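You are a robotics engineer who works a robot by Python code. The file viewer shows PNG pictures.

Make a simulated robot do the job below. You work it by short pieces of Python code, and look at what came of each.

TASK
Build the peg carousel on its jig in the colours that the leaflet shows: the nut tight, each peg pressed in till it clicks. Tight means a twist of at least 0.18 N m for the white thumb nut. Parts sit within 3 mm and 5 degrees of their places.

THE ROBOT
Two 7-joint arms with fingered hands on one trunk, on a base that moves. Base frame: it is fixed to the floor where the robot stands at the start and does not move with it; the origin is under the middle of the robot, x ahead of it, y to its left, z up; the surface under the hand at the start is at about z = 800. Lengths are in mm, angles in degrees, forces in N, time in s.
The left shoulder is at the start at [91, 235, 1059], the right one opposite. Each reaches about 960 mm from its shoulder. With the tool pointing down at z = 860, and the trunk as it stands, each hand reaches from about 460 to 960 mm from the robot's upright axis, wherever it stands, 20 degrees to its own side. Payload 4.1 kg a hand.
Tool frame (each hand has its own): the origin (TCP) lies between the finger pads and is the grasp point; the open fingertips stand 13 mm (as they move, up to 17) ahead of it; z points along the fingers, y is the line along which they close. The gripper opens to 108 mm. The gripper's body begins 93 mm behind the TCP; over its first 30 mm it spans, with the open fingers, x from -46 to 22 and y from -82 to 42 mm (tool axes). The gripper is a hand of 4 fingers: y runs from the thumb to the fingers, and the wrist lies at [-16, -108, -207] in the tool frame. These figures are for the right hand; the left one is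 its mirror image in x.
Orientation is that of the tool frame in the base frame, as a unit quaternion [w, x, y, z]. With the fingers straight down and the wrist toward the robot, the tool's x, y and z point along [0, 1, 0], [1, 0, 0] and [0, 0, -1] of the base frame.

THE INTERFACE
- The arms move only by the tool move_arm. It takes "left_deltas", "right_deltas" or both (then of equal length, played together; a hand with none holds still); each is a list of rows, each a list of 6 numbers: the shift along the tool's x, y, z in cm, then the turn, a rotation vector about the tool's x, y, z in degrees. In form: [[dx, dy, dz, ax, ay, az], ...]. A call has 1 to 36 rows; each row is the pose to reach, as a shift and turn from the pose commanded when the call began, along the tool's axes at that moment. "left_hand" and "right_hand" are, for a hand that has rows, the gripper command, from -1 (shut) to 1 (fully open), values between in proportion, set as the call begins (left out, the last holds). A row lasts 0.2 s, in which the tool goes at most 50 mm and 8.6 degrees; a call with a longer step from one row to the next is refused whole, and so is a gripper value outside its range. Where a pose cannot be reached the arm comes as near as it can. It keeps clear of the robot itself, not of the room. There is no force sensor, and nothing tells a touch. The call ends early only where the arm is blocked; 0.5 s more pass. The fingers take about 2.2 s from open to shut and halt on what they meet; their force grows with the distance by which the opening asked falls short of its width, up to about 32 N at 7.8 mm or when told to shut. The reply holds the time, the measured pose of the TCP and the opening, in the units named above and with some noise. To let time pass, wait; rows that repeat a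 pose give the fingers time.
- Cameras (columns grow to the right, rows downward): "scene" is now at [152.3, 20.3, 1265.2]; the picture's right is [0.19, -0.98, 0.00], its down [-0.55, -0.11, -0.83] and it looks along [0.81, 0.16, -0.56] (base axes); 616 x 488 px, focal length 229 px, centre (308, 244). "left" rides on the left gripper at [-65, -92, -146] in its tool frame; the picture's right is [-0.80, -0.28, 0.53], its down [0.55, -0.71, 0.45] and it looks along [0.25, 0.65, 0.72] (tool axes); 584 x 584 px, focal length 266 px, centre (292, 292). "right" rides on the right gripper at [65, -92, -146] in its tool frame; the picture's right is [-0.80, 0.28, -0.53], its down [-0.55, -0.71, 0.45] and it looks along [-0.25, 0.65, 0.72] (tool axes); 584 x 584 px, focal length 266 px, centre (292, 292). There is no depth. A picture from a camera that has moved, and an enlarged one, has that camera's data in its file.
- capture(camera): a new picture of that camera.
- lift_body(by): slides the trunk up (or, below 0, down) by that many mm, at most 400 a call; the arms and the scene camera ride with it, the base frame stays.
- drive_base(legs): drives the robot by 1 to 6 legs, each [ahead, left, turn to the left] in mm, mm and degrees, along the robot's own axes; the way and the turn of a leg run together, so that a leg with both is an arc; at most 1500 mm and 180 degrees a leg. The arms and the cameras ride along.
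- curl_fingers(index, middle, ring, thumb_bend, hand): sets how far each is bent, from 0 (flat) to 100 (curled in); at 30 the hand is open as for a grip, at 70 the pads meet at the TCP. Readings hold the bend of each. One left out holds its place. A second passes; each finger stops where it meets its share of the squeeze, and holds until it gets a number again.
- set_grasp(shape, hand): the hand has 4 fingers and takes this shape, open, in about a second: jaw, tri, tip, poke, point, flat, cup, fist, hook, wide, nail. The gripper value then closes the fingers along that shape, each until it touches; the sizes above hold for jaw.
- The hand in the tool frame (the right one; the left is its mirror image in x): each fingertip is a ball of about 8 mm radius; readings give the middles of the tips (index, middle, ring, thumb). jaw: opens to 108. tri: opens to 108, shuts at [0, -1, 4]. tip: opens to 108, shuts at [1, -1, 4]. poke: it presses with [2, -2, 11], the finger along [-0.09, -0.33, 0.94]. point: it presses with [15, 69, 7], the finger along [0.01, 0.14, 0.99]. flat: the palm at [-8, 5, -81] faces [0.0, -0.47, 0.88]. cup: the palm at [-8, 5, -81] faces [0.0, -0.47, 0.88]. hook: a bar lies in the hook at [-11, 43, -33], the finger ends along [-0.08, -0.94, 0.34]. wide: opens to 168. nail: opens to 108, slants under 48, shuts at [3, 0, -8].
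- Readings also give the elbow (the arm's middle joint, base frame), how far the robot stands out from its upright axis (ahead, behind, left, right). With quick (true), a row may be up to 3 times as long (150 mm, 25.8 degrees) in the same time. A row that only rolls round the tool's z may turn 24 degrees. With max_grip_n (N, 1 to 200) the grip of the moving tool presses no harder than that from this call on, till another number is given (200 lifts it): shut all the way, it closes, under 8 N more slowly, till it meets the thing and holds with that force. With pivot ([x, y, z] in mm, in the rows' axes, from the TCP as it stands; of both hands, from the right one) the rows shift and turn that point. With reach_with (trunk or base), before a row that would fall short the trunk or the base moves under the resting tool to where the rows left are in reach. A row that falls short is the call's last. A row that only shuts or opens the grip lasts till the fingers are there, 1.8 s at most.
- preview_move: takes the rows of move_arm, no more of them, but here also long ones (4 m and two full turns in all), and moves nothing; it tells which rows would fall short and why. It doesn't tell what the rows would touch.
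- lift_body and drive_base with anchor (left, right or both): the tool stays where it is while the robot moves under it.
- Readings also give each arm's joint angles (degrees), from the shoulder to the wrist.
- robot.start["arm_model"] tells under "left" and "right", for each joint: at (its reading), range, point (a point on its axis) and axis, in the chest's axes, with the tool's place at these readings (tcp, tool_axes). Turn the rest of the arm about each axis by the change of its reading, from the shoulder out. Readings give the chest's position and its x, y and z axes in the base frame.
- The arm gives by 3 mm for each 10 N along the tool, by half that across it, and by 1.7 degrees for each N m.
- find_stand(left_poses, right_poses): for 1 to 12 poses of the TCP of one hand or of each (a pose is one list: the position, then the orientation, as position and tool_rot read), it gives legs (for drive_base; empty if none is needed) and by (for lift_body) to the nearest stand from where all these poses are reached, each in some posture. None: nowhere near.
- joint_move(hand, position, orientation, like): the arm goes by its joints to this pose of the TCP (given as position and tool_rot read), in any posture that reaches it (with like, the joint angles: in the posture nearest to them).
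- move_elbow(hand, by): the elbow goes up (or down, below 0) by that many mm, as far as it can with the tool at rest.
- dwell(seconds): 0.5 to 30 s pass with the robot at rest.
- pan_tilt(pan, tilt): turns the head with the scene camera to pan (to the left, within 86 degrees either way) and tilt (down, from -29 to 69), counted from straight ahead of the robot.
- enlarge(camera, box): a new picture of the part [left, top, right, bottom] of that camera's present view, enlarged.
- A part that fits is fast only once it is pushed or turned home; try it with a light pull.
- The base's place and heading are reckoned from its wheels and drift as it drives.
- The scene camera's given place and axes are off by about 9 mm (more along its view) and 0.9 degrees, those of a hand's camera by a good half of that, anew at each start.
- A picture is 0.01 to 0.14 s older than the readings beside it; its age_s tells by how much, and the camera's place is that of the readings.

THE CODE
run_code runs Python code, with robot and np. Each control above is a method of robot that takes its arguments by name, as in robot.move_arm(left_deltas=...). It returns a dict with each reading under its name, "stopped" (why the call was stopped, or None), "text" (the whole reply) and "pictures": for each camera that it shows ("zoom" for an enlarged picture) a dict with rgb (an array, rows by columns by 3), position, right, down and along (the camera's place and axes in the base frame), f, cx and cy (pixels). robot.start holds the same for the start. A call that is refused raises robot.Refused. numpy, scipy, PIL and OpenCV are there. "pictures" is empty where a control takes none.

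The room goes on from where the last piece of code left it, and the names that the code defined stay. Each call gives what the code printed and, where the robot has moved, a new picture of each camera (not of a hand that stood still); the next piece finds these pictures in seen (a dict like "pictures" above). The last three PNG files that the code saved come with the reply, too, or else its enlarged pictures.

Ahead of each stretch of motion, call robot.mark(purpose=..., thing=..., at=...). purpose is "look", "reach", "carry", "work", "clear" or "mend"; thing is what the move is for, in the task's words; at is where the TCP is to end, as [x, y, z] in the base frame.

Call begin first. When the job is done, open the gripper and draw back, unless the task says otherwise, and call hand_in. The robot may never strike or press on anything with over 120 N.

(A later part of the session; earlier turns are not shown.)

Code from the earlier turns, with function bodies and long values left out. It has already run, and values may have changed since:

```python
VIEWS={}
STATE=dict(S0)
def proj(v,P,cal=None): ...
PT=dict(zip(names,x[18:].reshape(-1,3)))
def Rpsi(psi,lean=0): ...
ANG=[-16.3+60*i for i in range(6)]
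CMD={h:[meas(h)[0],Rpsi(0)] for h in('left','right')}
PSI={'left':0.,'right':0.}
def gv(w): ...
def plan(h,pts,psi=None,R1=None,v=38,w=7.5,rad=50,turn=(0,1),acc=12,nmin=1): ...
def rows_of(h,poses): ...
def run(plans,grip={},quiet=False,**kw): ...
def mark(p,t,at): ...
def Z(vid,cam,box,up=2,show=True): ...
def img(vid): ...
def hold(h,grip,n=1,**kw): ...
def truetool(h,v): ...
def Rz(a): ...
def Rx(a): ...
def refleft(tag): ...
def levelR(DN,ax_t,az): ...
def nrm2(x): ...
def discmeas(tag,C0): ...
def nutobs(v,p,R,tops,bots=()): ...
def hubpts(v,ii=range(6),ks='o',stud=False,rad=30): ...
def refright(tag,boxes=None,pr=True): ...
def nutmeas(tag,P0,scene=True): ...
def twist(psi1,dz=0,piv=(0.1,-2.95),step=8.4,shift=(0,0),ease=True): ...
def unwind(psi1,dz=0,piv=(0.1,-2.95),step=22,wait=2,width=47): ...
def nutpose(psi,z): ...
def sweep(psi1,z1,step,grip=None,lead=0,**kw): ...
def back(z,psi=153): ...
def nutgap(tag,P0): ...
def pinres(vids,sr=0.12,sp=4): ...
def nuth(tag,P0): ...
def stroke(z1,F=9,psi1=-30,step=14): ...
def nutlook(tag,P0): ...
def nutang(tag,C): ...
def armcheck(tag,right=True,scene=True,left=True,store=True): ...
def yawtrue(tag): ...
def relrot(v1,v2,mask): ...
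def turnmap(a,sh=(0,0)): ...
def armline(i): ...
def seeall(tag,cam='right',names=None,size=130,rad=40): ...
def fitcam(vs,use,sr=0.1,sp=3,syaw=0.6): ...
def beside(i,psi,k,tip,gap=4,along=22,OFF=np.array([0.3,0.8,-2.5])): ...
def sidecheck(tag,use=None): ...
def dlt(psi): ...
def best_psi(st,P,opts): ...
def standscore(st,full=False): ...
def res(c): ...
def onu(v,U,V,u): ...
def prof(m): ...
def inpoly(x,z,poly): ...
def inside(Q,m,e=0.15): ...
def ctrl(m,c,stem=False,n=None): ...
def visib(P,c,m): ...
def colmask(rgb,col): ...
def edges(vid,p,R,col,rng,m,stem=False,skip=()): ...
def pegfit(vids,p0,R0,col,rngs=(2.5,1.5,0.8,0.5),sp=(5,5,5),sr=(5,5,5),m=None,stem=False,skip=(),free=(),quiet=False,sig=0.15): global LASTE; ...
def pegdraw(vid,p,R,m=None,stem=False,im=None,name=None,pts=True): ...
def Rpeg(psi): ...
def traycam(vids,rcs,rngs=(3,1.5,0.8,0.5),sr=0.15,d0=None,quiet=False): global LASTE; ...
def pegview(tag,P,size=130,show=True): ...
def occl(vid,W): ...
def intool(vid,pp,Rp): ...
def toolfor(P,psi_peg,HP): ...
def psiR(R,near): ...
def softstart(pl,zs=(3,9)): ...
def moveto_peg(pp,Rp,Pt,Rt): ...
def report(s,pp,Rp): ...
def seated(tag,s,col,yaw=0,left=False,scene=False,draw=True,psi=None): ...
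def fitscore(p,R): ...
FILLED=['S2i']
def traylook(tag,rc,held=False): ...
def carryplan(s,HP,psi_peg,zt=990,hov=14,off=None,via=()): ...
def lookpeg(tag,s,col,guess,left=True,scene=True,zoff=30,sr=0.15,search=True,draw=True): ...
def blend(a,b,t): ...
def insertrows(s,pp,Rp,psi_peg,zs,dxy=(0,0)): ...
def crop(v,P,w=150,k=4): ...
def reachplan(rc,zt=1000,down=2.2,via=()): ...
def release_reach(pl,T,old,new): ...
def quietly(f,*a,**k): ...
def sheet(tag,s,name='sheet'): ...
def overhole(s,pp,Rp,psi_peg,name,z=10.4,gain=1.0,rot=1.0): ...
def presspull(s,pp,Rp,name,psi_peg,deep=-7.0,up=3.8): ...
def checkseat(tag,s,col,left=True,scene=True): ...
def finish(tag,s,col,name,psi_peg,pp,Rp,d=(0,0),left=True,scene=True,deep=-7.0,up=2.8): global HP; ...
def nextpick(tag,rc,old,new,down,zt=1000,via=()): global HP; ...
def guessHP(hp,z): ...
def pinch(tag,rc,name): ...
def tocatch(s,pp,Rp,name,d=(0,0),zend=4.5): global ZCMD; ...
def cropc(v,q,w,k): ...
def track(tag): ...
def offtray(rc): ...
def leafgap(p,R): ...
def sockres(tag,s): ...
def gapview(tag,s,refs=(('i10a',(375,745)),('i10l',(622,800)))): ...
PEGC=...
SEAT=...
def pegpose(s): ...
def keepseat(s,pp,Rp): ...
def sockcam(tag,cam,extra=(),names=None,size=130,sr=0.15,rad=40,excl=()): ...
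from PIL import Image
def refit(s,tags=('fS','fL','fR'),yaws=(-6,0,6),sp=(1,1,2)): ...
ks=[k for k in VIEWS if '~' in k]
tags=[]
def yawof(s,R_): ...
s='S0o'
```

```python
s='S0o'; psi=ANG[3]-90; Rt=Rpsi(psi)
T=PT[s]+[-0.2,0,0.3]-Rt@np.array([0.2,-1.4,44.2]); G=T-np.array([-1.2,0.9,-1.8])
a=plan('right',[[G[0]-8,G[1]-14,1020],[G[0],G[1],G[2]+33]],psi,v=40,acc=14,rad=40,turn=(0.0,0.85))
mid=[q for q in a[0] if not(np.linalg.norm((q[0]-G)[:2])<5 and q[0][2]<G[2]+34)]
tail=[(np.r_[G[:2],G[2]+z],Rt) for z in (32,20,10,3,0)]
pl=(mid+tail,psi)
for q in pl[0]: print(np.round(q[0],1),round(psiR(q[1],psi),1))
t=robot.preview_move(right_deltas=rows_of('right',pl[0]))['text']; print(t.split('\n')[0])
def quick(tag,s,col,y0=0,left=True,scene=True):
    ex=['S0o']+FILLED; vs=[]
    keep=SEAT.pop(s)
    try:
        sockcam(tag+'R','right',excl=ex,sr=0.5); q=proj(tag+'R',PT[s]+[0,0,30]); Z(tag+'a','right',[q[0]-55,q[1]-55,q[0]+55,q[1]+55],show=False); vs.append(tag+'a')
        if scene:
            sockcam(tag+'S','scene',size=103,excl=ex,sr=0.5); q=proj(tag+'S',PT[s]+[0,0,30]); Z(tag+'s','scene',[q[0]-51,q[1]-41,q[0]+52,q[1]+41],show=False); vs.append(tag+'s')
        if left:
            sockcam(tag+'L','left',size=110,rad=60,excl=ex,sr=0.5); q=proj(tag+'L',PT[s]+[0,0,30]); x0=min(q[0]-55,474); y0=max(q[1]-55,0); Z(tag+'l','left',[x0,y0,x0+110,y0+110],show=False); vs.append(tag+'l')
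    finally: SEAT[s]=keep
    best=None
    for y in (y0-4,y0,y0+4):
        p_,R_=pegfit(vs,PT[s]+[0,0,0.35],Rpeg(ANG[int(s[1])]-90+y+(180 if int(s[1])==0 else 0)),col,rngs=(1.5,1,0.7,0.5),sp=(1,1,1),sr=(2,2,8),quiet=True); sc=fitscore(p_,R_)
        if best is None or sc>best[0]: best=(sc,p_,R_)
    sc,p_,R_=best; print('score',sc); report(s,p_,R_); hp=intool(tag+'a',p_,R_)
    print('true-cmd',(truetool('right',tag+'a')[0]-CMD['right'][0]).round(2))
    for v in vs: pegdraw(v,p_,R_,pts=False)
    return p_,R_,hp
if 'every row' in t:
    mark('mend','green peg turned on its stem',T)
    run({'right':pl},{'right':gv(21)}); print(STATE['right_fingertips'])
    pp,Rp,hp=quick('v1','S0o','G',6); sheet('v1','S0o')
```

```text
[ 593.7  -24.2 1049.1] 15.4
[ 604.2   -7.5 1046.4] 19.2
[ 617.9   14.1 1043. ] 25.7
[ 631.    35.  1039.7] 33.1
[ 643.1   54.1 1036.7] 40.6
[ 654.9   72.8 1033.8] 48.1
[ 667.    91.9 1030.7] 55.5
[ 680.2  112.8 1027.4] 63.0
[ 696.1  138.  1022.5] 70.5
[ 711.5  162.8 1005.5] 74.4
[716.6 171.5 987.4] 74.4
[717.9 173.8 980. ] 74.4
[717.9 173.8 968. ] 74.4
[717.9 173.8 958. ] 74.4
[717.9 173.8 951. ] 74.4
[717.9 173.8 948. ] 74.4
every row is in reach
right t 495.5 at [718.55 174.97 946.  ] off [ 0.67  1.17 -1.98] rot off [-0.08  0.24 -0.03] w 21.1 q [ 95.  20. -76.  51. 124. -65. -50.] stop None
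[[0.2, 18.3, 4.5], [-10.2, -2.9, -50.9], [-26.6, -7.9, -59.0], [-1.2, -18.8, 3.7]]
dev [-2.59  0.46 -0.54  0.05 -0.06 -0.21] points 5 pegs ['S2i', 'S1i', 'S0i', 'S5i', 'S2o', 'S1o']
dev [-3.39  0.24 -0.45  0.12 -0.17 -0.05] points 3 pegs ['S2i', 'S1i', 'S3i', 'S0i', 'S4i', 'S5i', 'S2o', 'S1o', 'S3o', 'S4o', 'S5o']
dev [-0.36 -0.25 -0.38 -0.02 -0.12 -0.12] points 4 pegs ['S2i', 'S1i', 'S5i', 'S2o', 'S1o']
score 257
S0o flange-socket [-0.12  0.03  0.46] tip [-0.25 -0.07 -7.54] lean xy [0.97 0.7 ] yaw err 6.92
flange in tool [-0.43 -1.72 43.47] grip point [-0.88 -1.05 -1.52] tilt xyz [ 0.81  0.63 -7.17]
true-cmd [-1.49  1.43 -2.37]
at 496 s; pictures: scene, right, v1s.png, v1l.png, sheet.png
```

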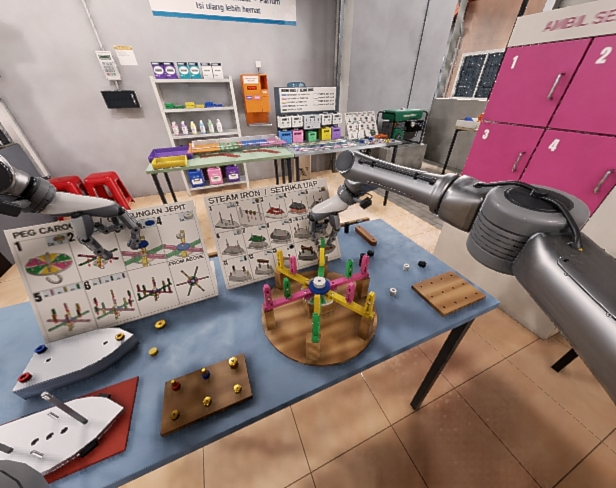

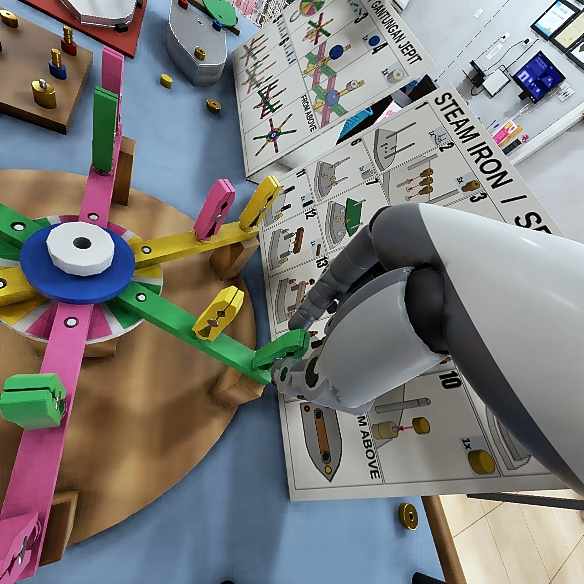

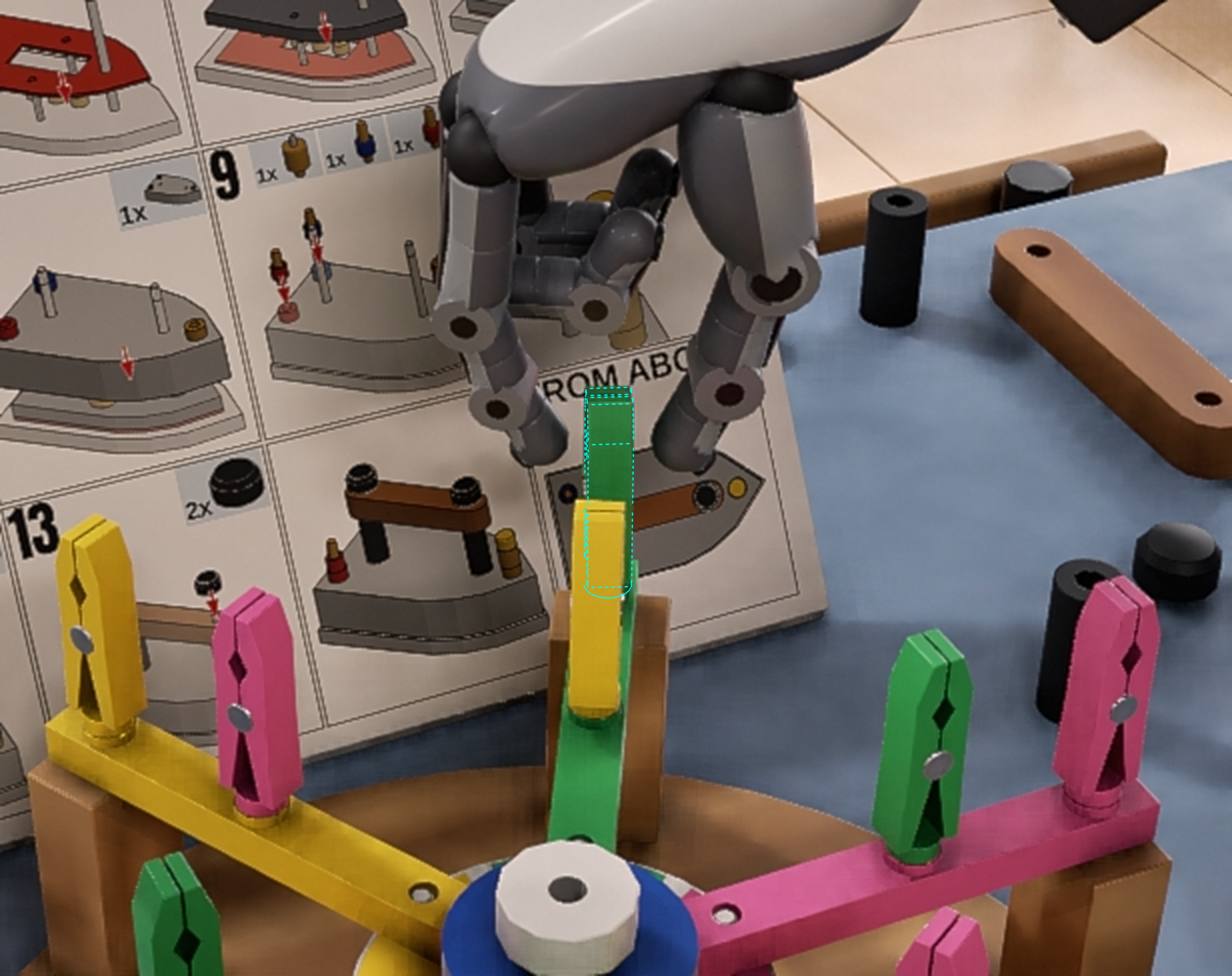

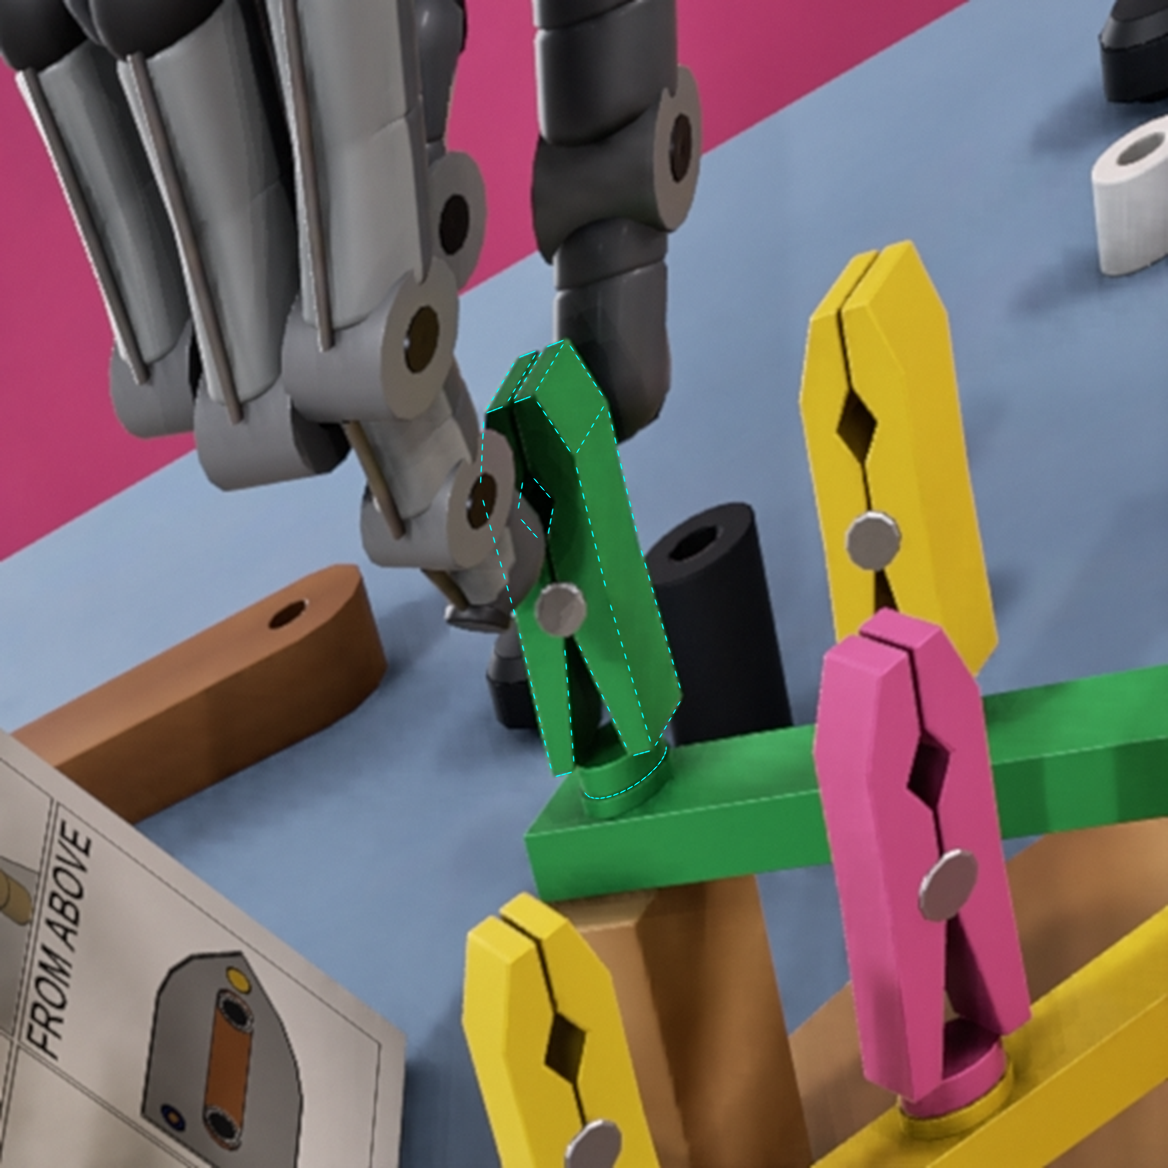

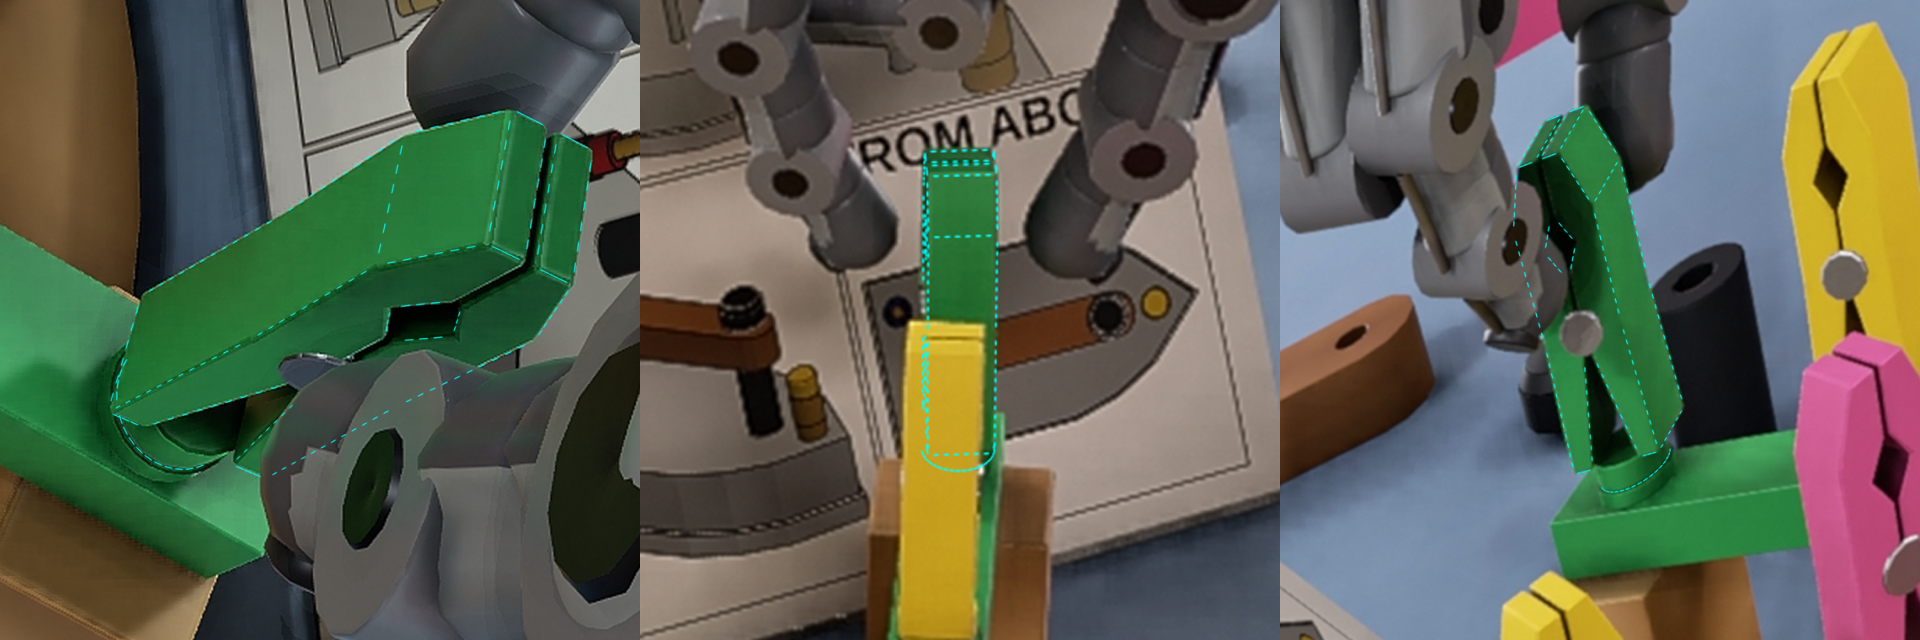

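```python
mark('mend','green peg turned on its stem',CMD['right'][0])
hold('right',-1,1,max_grip_n=10); print(STATE['right_fingertips'])
pp,Rp,hp=quick('v2','S0o','G',2); sheet('v2','S0o')
```

```text
right t 497.0 at [718.65 175.07 945.5 ] off [ 0.77  1.27 -2.48] rot off [-0.08  0.24 -0.03] w 10.6 q [ 95.  20. -76.  51. 124. -66. -50.] stop None
[[0.9, 11.1, 4.7], [-9.1, -2.8, -56.9], [-26.8, -8.5, -64.7], [1.1, -11.6, 3.0]] [68.0, 96.0, 98.0, 67.0]
[[0.9, 11.1, 4.7], [-9.1, -2.8, -56.9], [-26.8, -8.5, -64.7], [1.1, -11.6, 3.0]]
dev [-2.22  0.21 -0.68  0.09  0.09 -0.28] points 5 pegs ['S2i', 'S1i', 'S0i', 'S5i', 'S2o', 'S1o']
dev [-1.96  0.96  0.4   0.09 -0.03 -0.13] points 4 pegs ['S2i', 'S1i', 'S3i', 'S0i', 'S4i', 'S5i', 'S2o', 'S1o', 'S3o', 'S4o', 'S5o']
dev [ 0.8  -0.63  0.05  0.03  0.02 -0.18] points 5 pegs ['S2i', 'S1i', 'S5i', 'S2o', 'S1o']
score 227
S0o flange-socket [-0.14 -0.04  0.35] tip [-0.26 -0.18 -7.65] lean xy [0.86 1.05] yaw err 5.71
flange in tool [-0.37 -1.71 42.76] grip point [-0.53 -0.79 -2.23] tilt xyz [ 1.15  0.27 -6.02]
true-cmd [-1.34  1.3  -3.19]
at 497 s; pictures: scene, right, v2s.png, v2l.png, sheet.png
```

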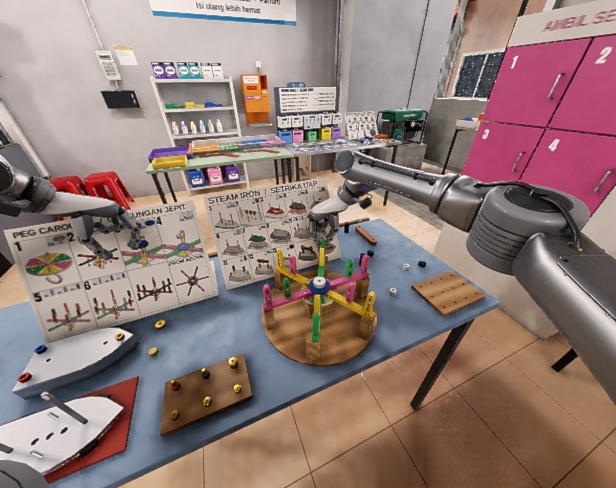

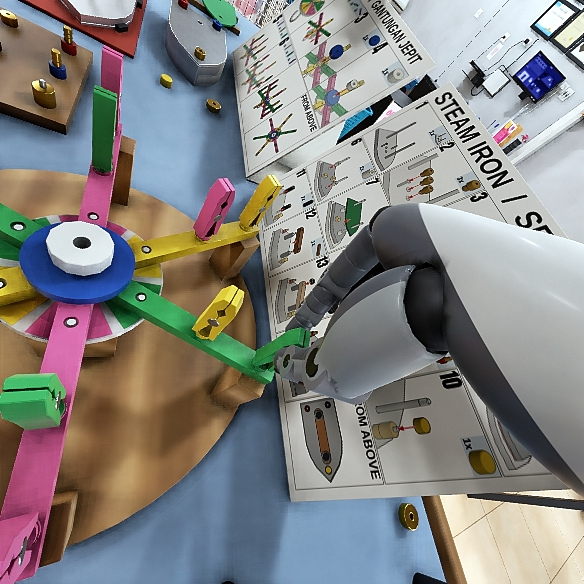

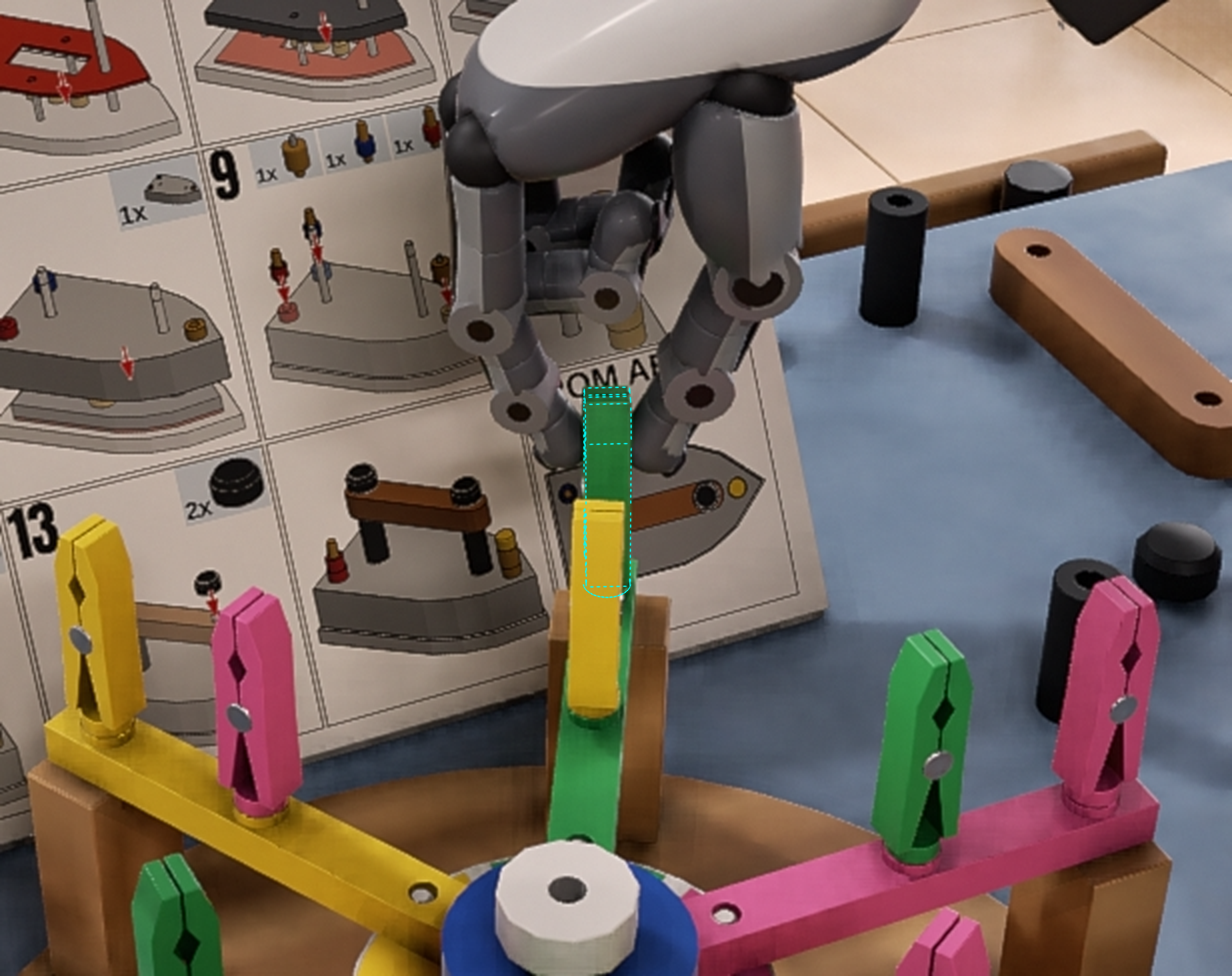

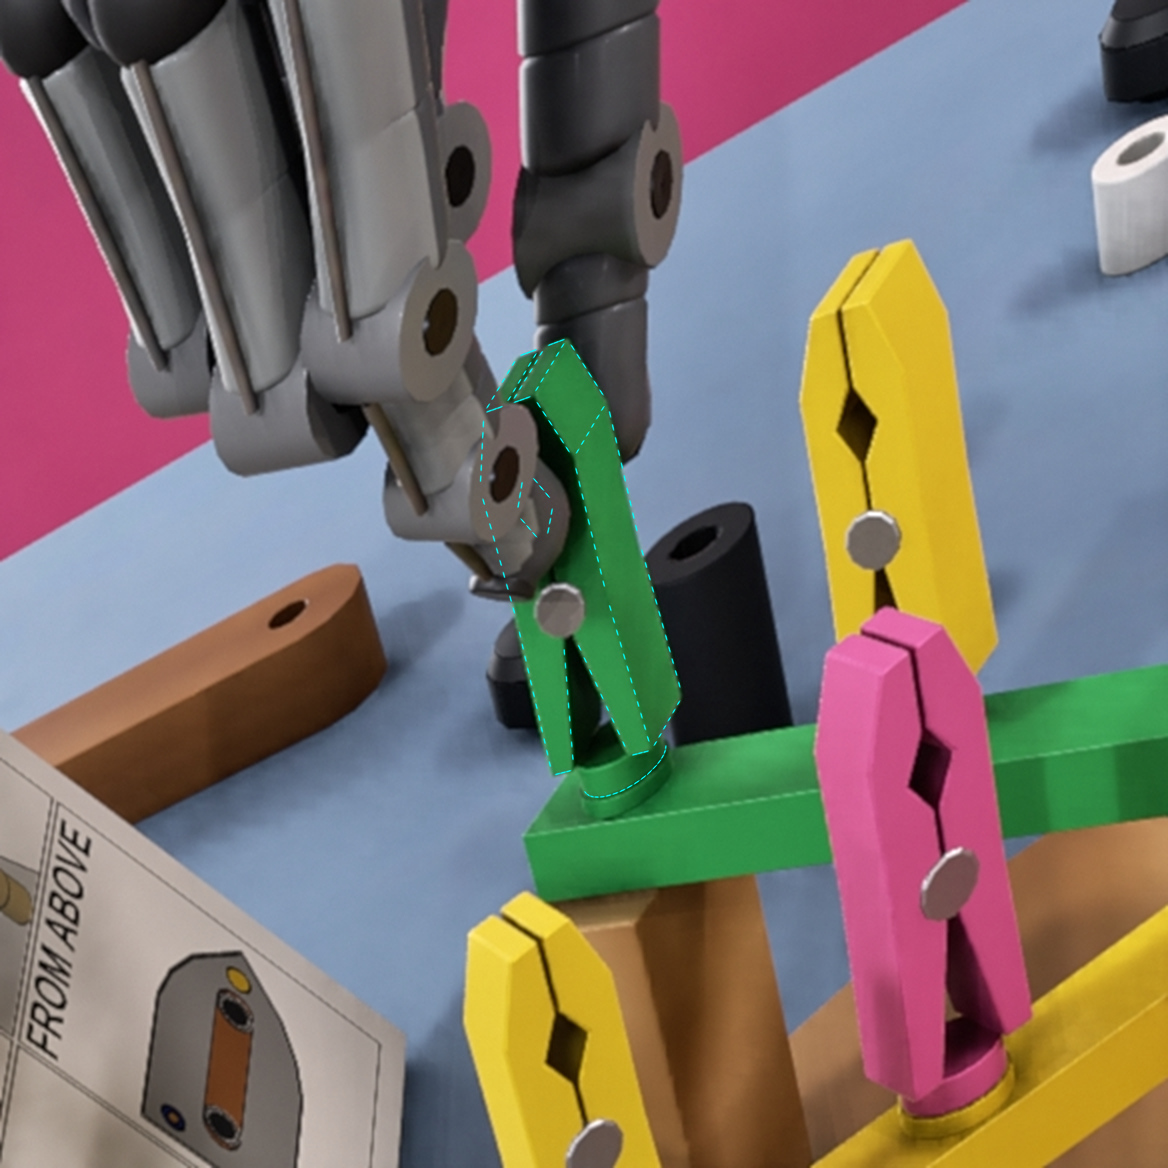

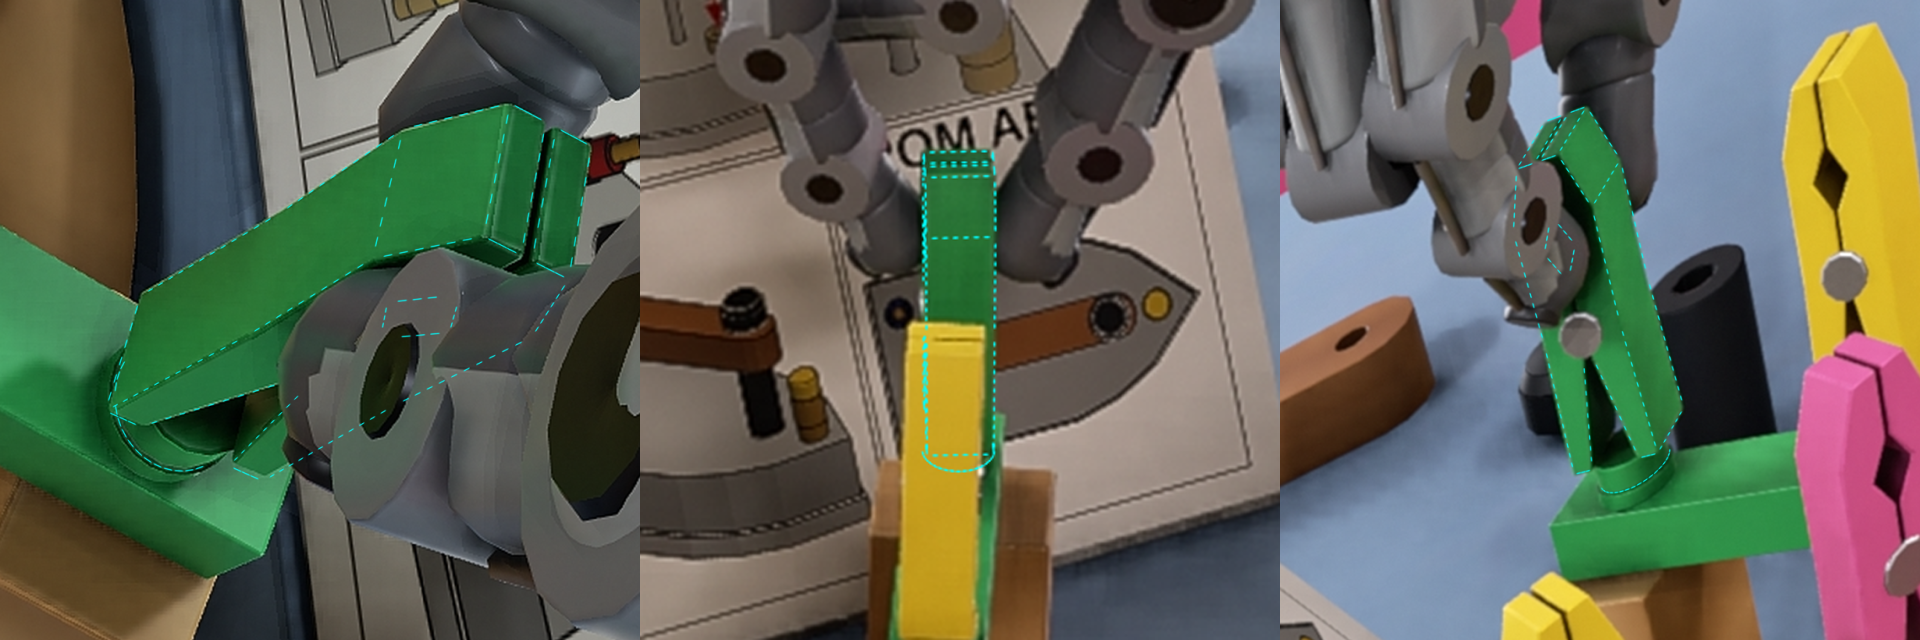

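```python
def twist(a,dz=0,n=2):
    c,Rc=CMD['right']; ax=c+Rc@np.array([hp[0][0],-1.2,0])
    ps=[(ax+Rz(a*f)@(c-ax)+[0,0,dz*f],Rz(a*f)@Rc) for f in np.arange(1,n+1)/n]
    run({'right':(ps,PSI['right']+a)})
mark('mend','green peg turned on its stem',CMD['right'][0])
twist(-6)
pp,Rp,hp=quick('v3','S0o','G',2); sheet('v3','S0o')
```

```text
right t 497.9 at [718.65 174.67 945.8 ] off [ 0.64  0.88 -2.18] rot off [-0.2   0.16  0.06] w 9.6 q [ 96.  22. -79.  57. 122. -60. -41.] stop None
dev [-1.94  1.04 -0.1  -0.16  0.19 -0.1 ] points 4 pegs ['S2i', 'S1i', 'S0i', 'S5i', 'S2o', 'S1o']
dev [-2.81  0.41 -0.12  0.07 -0.11 -0.05] points 3 pegs ['S2i', 'S1i', 'S3i', 'S0i', 'S4i', 'S5i', 'S2o', 'S1o', 'S3o', 'S4o', 'S5o']
dev [-0.08 -0.51  0.31  0.02  0.02 -0.08] points 4 pegs ['S2i', 'S1i', 'S5i', 'S2o', 'S1o']
score 189
S0o flange-socket [-0.18 -0.2   0.38] tip [-0.28 -0.45 -7.62] lean xy [0.77 1.74] yaw err 2.83
flange in tool [-0.68 -1.53 43.18] grip point [-0.59 -0.39 -1.81] tilt xyz [ 1.45  0.   -8.87]
true-cmd [-1.68  1.35 -2.76]
at 498 s; pictures: scene, right, v3s.png, v3l.png, sheet.png
```

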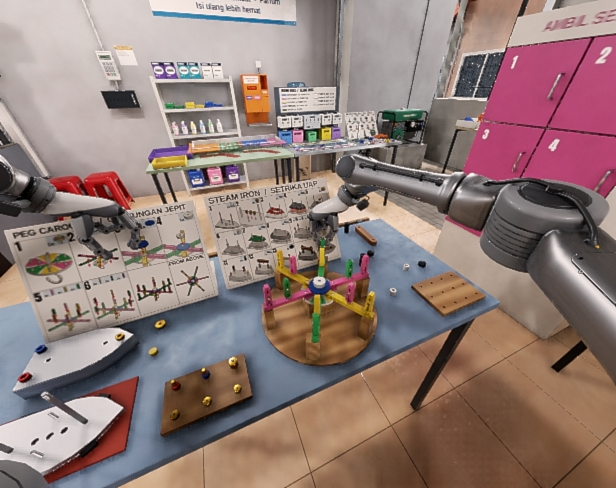

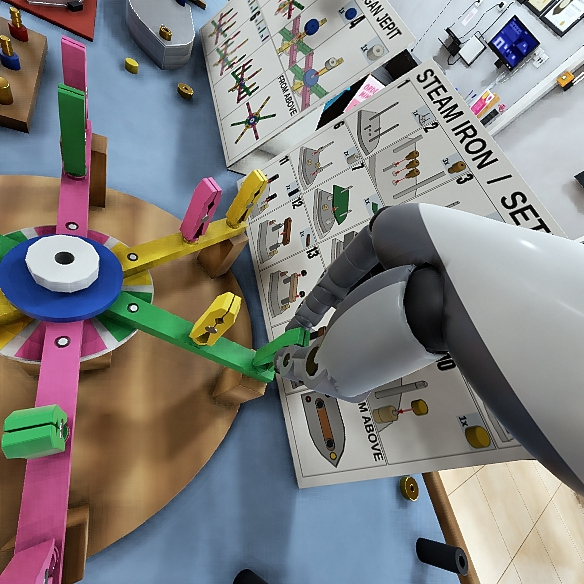

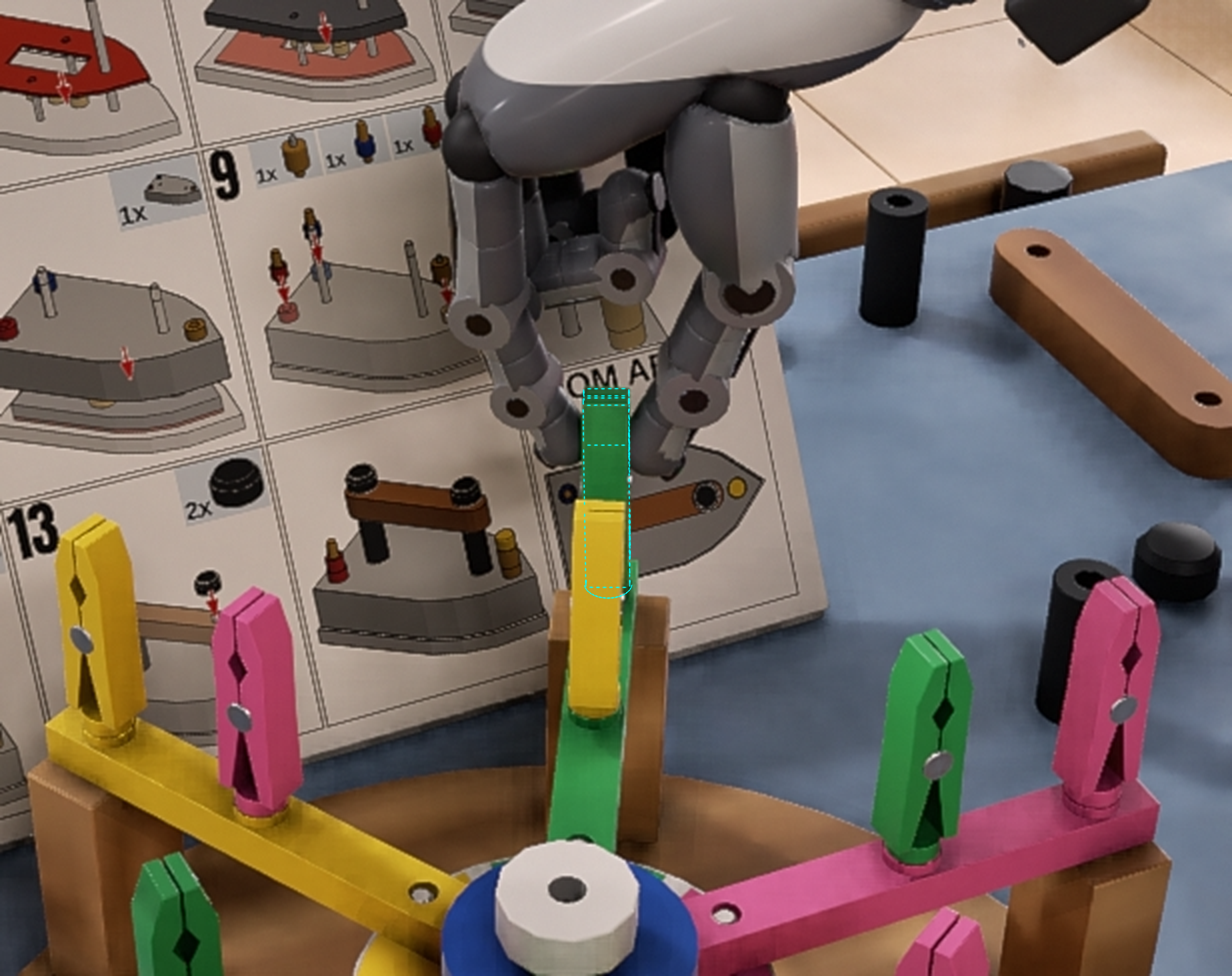

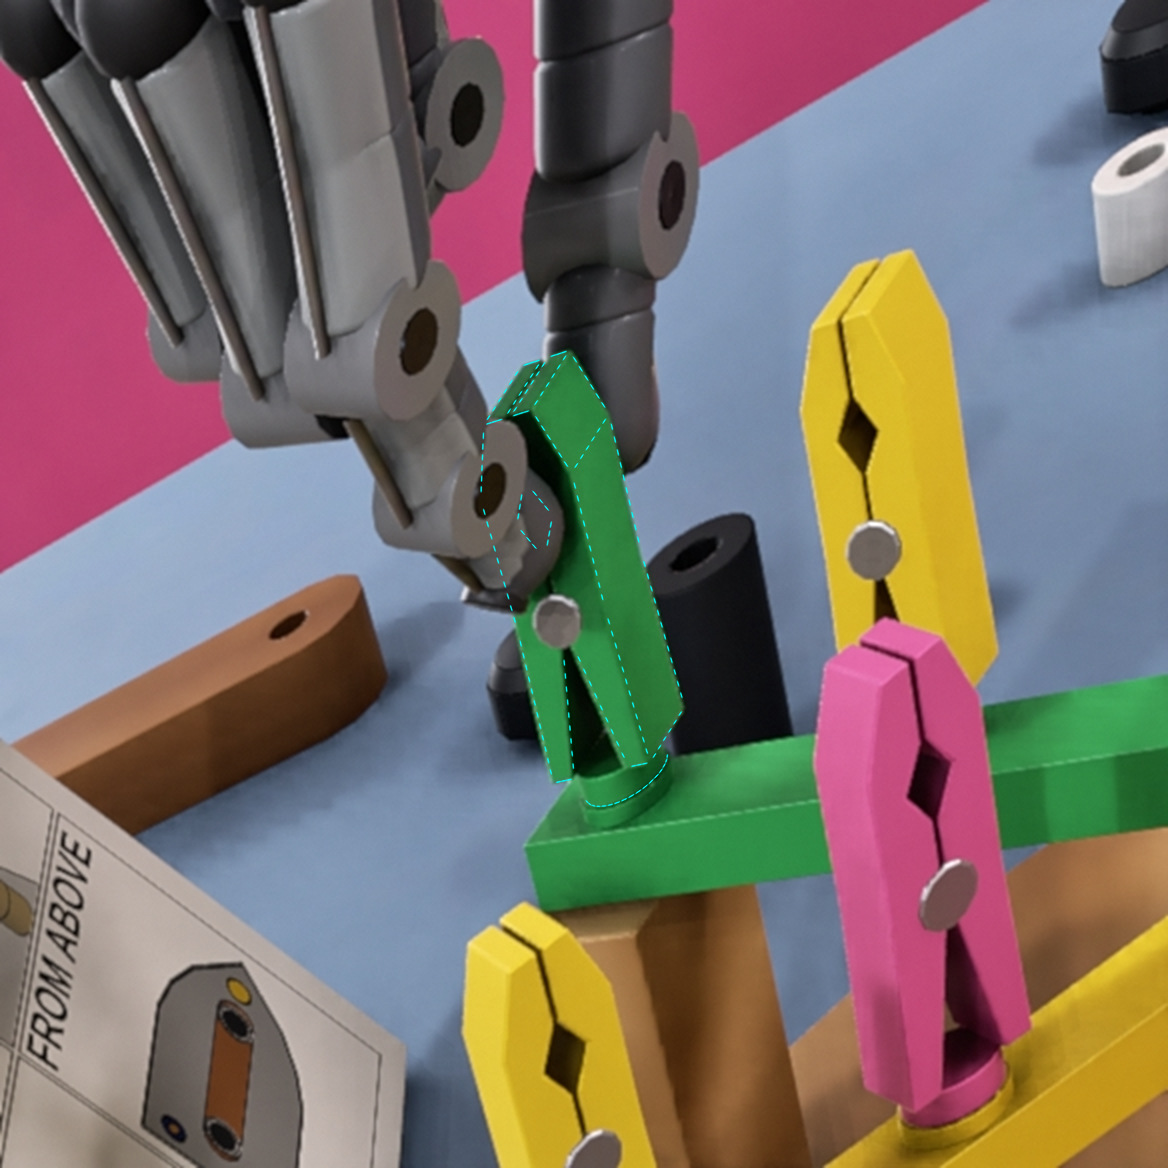

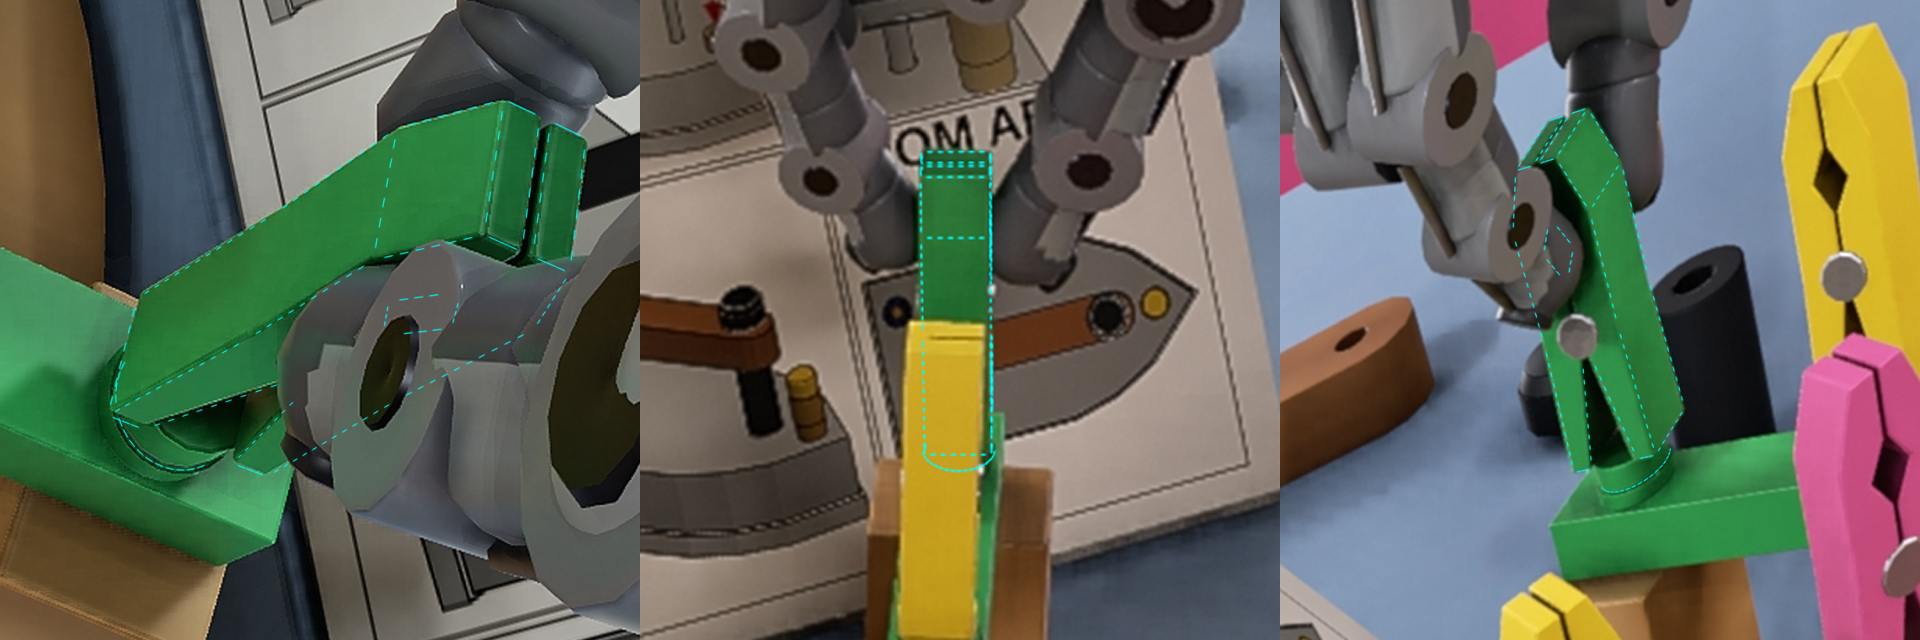

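```python
s='S0o'
for vs in (['v3a','v3s','v3l'],['v3a'],['v3l']):
    for y in (-3,0,3):
        p_,R_=pegfit(vs,PT[s]+[-0.15,0,0.35],Rpeg(ANG[0]+90+y)@Rx(0),'G',rngs=(0.9,0.7,0.5,0.4),sp=(1,1,0.3 if len(vs)>1 else 0.05),sr=(2,2,8),quiet=True)
        print(vs,y,fitscore(p_,R_),end=' '); report(s,p_,R_)
A=img('v2a'); B=img('v3a')
Image.fromarray(np.hstack([A[250:950,200:1000],B[250:950,200:1000]])).save('cmp.png')
```

```text
['v3a', 'v3s', 'v3l'] -3 247 S0o flange-socket [-0.16 -0.    0.44] tip [-0.26 -0.2  -7.55] lean xy [0.73 1.44] yaw err 0.31
['v3a', 'v3s', 'v3l'] 0 249 S0o flange-socket [-0.16 -0.    0.45] tip [-0.26 -0.2  -7.55] lean xy [0.73 1.44] yaw err 0.31
['v3a', 'v3s', 'v3l'] 3 243 S0o flange-socket [-0.17 -0.01  0.5 ] tip [-0.27 -0.21 -7.5 ] lean xy [0.73 1.44] yaw err 0.41
['v3a'] -3 88 S0o flange-socket [-0.03  0.12  0.35] tip [-0.13 -0.08 -7.65] lean xy [0.72 1.39] yaw err 0.58
['v3a'] 0 88 S0o flange-socket [-0.03  0.12  0.35] tip [-0.13 -0.08 -7.65] lean xy [0.72 1.39] yaw err 0.59
['v3a'] 3 90 S0o flange-socket [0.   0.14 0.35] tip [-0.1  -0.06 -7.65] lean xy [0.74 1.41] yaw err 3.10
['v3l'] -3 94 S0o flange-socket [-0.13 -0.18  0.35] tip [-0.23 -0.39 -7.65] lean xy [0.68 1.54] yaw err -0.04
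['v3l'] 0 94 S0o flange-socket [-0.12 -0.22  0.35] tip [-0.21 -0.44 -7.65] lean xy [0.65 1.57] yaw err -0.14
['v3l'] 3 84 S0o flange-socket [-0.1  -0.25  0.35] tip [-0.2  -0.45 -7.65] lean xy [0.66 1.46] yaw err -0.27
at 498 s; pictures: cmp.png
```

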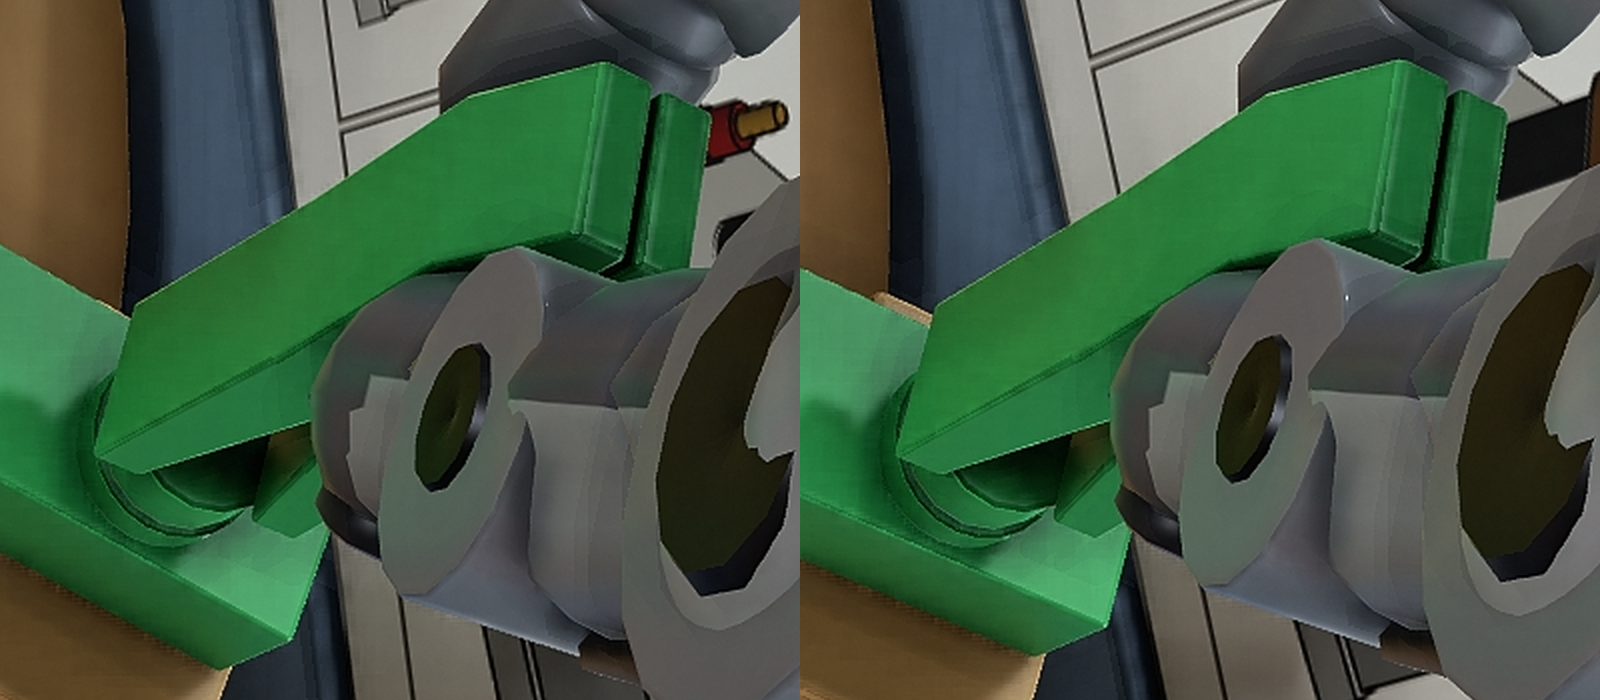

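```python
c,Rc=CMD['right']; CH=c.copy()
mark('work','green peg tried with a light pull',c+[0,0,4])
run({'right':([(c+[0,0,2.2],Rc),(c+[0,0,4.0],Rc)],PSI['right'])})
def quick2(tag,s,col,**kw):
    quietly(quick,tag,s,col,0,**kw); vs=[tag+c for c in 'asl' if tag+c in VIEWS]; best=None
    for y in (-4,-2,0,2,4,6):
        p_,R_=pegfit(vs,PT[s]+[-0.1,0,0.35],Rpeg(ANG[int(s[1])]-90+y+(180 if int(s[1])==0 else 0)),col,rngs=(1.1,0.8,0.5,0.4),sp=(1,1,1),sr=(2,2,8),quiet=True); sc=fitscore(p_,R_)
        if best is None or sc>best[0]: best=(sc,p_,R_)
    sc,p_,R_=best; print('refit',sc,end=' '); report(s,p_,R_); hp=intool(tag+'a',p_,R_)
    for v in vs: pegdraw(v,p_,R_,pts=False)
    return p_,R_,hp
pp,Rp,hp=quick2('v4','S0o','G'); sheet('v4','S0o')
```

```text
right t 498.8 at [717.05 175.87 949.2 ] off [-0.96  2.08 -2.78] rot off [-0.2   0.16  0.06] w 9.9 q [ 96.  22. -78.  58. 122. -60. -41.] stop None
dev [ 2.02 -1.32 -2.61  0.04  0.76  0.01] points 4 pegs ['S2i', 'S1i', 'S0i', 'S5i', 'S2o', 'S1o']
dev [ 1.69 -1.25  2.64  0.22  0.43  0.01] points 2 pegs ['S2i', 'S1i', 'S3i', 'S0i', 'S4i', 'S5i', 'S2o', 'S1o', 'S3o', 'S4o', 'S5o']
dev [ 2.49 -1.34  0.48  0.17  0.57 -0.03] points 4 pegs ['S2i', 'S1i', 'S5i', 'S2o', 'S1o']
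score 163
S0o flange-socket [-0.22 -0.28  0.51] tip [-0.46 -0.47 -7.49] lean xy [1.73 1.35] yaw err 2.71
flange in tool [-0.2  -1.44 43.23] grip point [-0.46 -0.33 -1.76] tilt xyz [ 1.37  0.43 -8.65]
true-cmd [-0.9   0.87 -6.58]
refit 223 S0o flange-socket [-0.07 -0.02  0.49] tip [-0.27 -0.15 -7.51] lean xy [1.41 0.89] yaw err -0.09
flange in tool [-0.25 -1.14 43.24] grip point [-0.41 -0.47 -1.75] tilt xyz [ 0.85  0.24 -5.85]
at 499 s; pictures: scene, right, v4s.png, v4l.png, sheet.png
```

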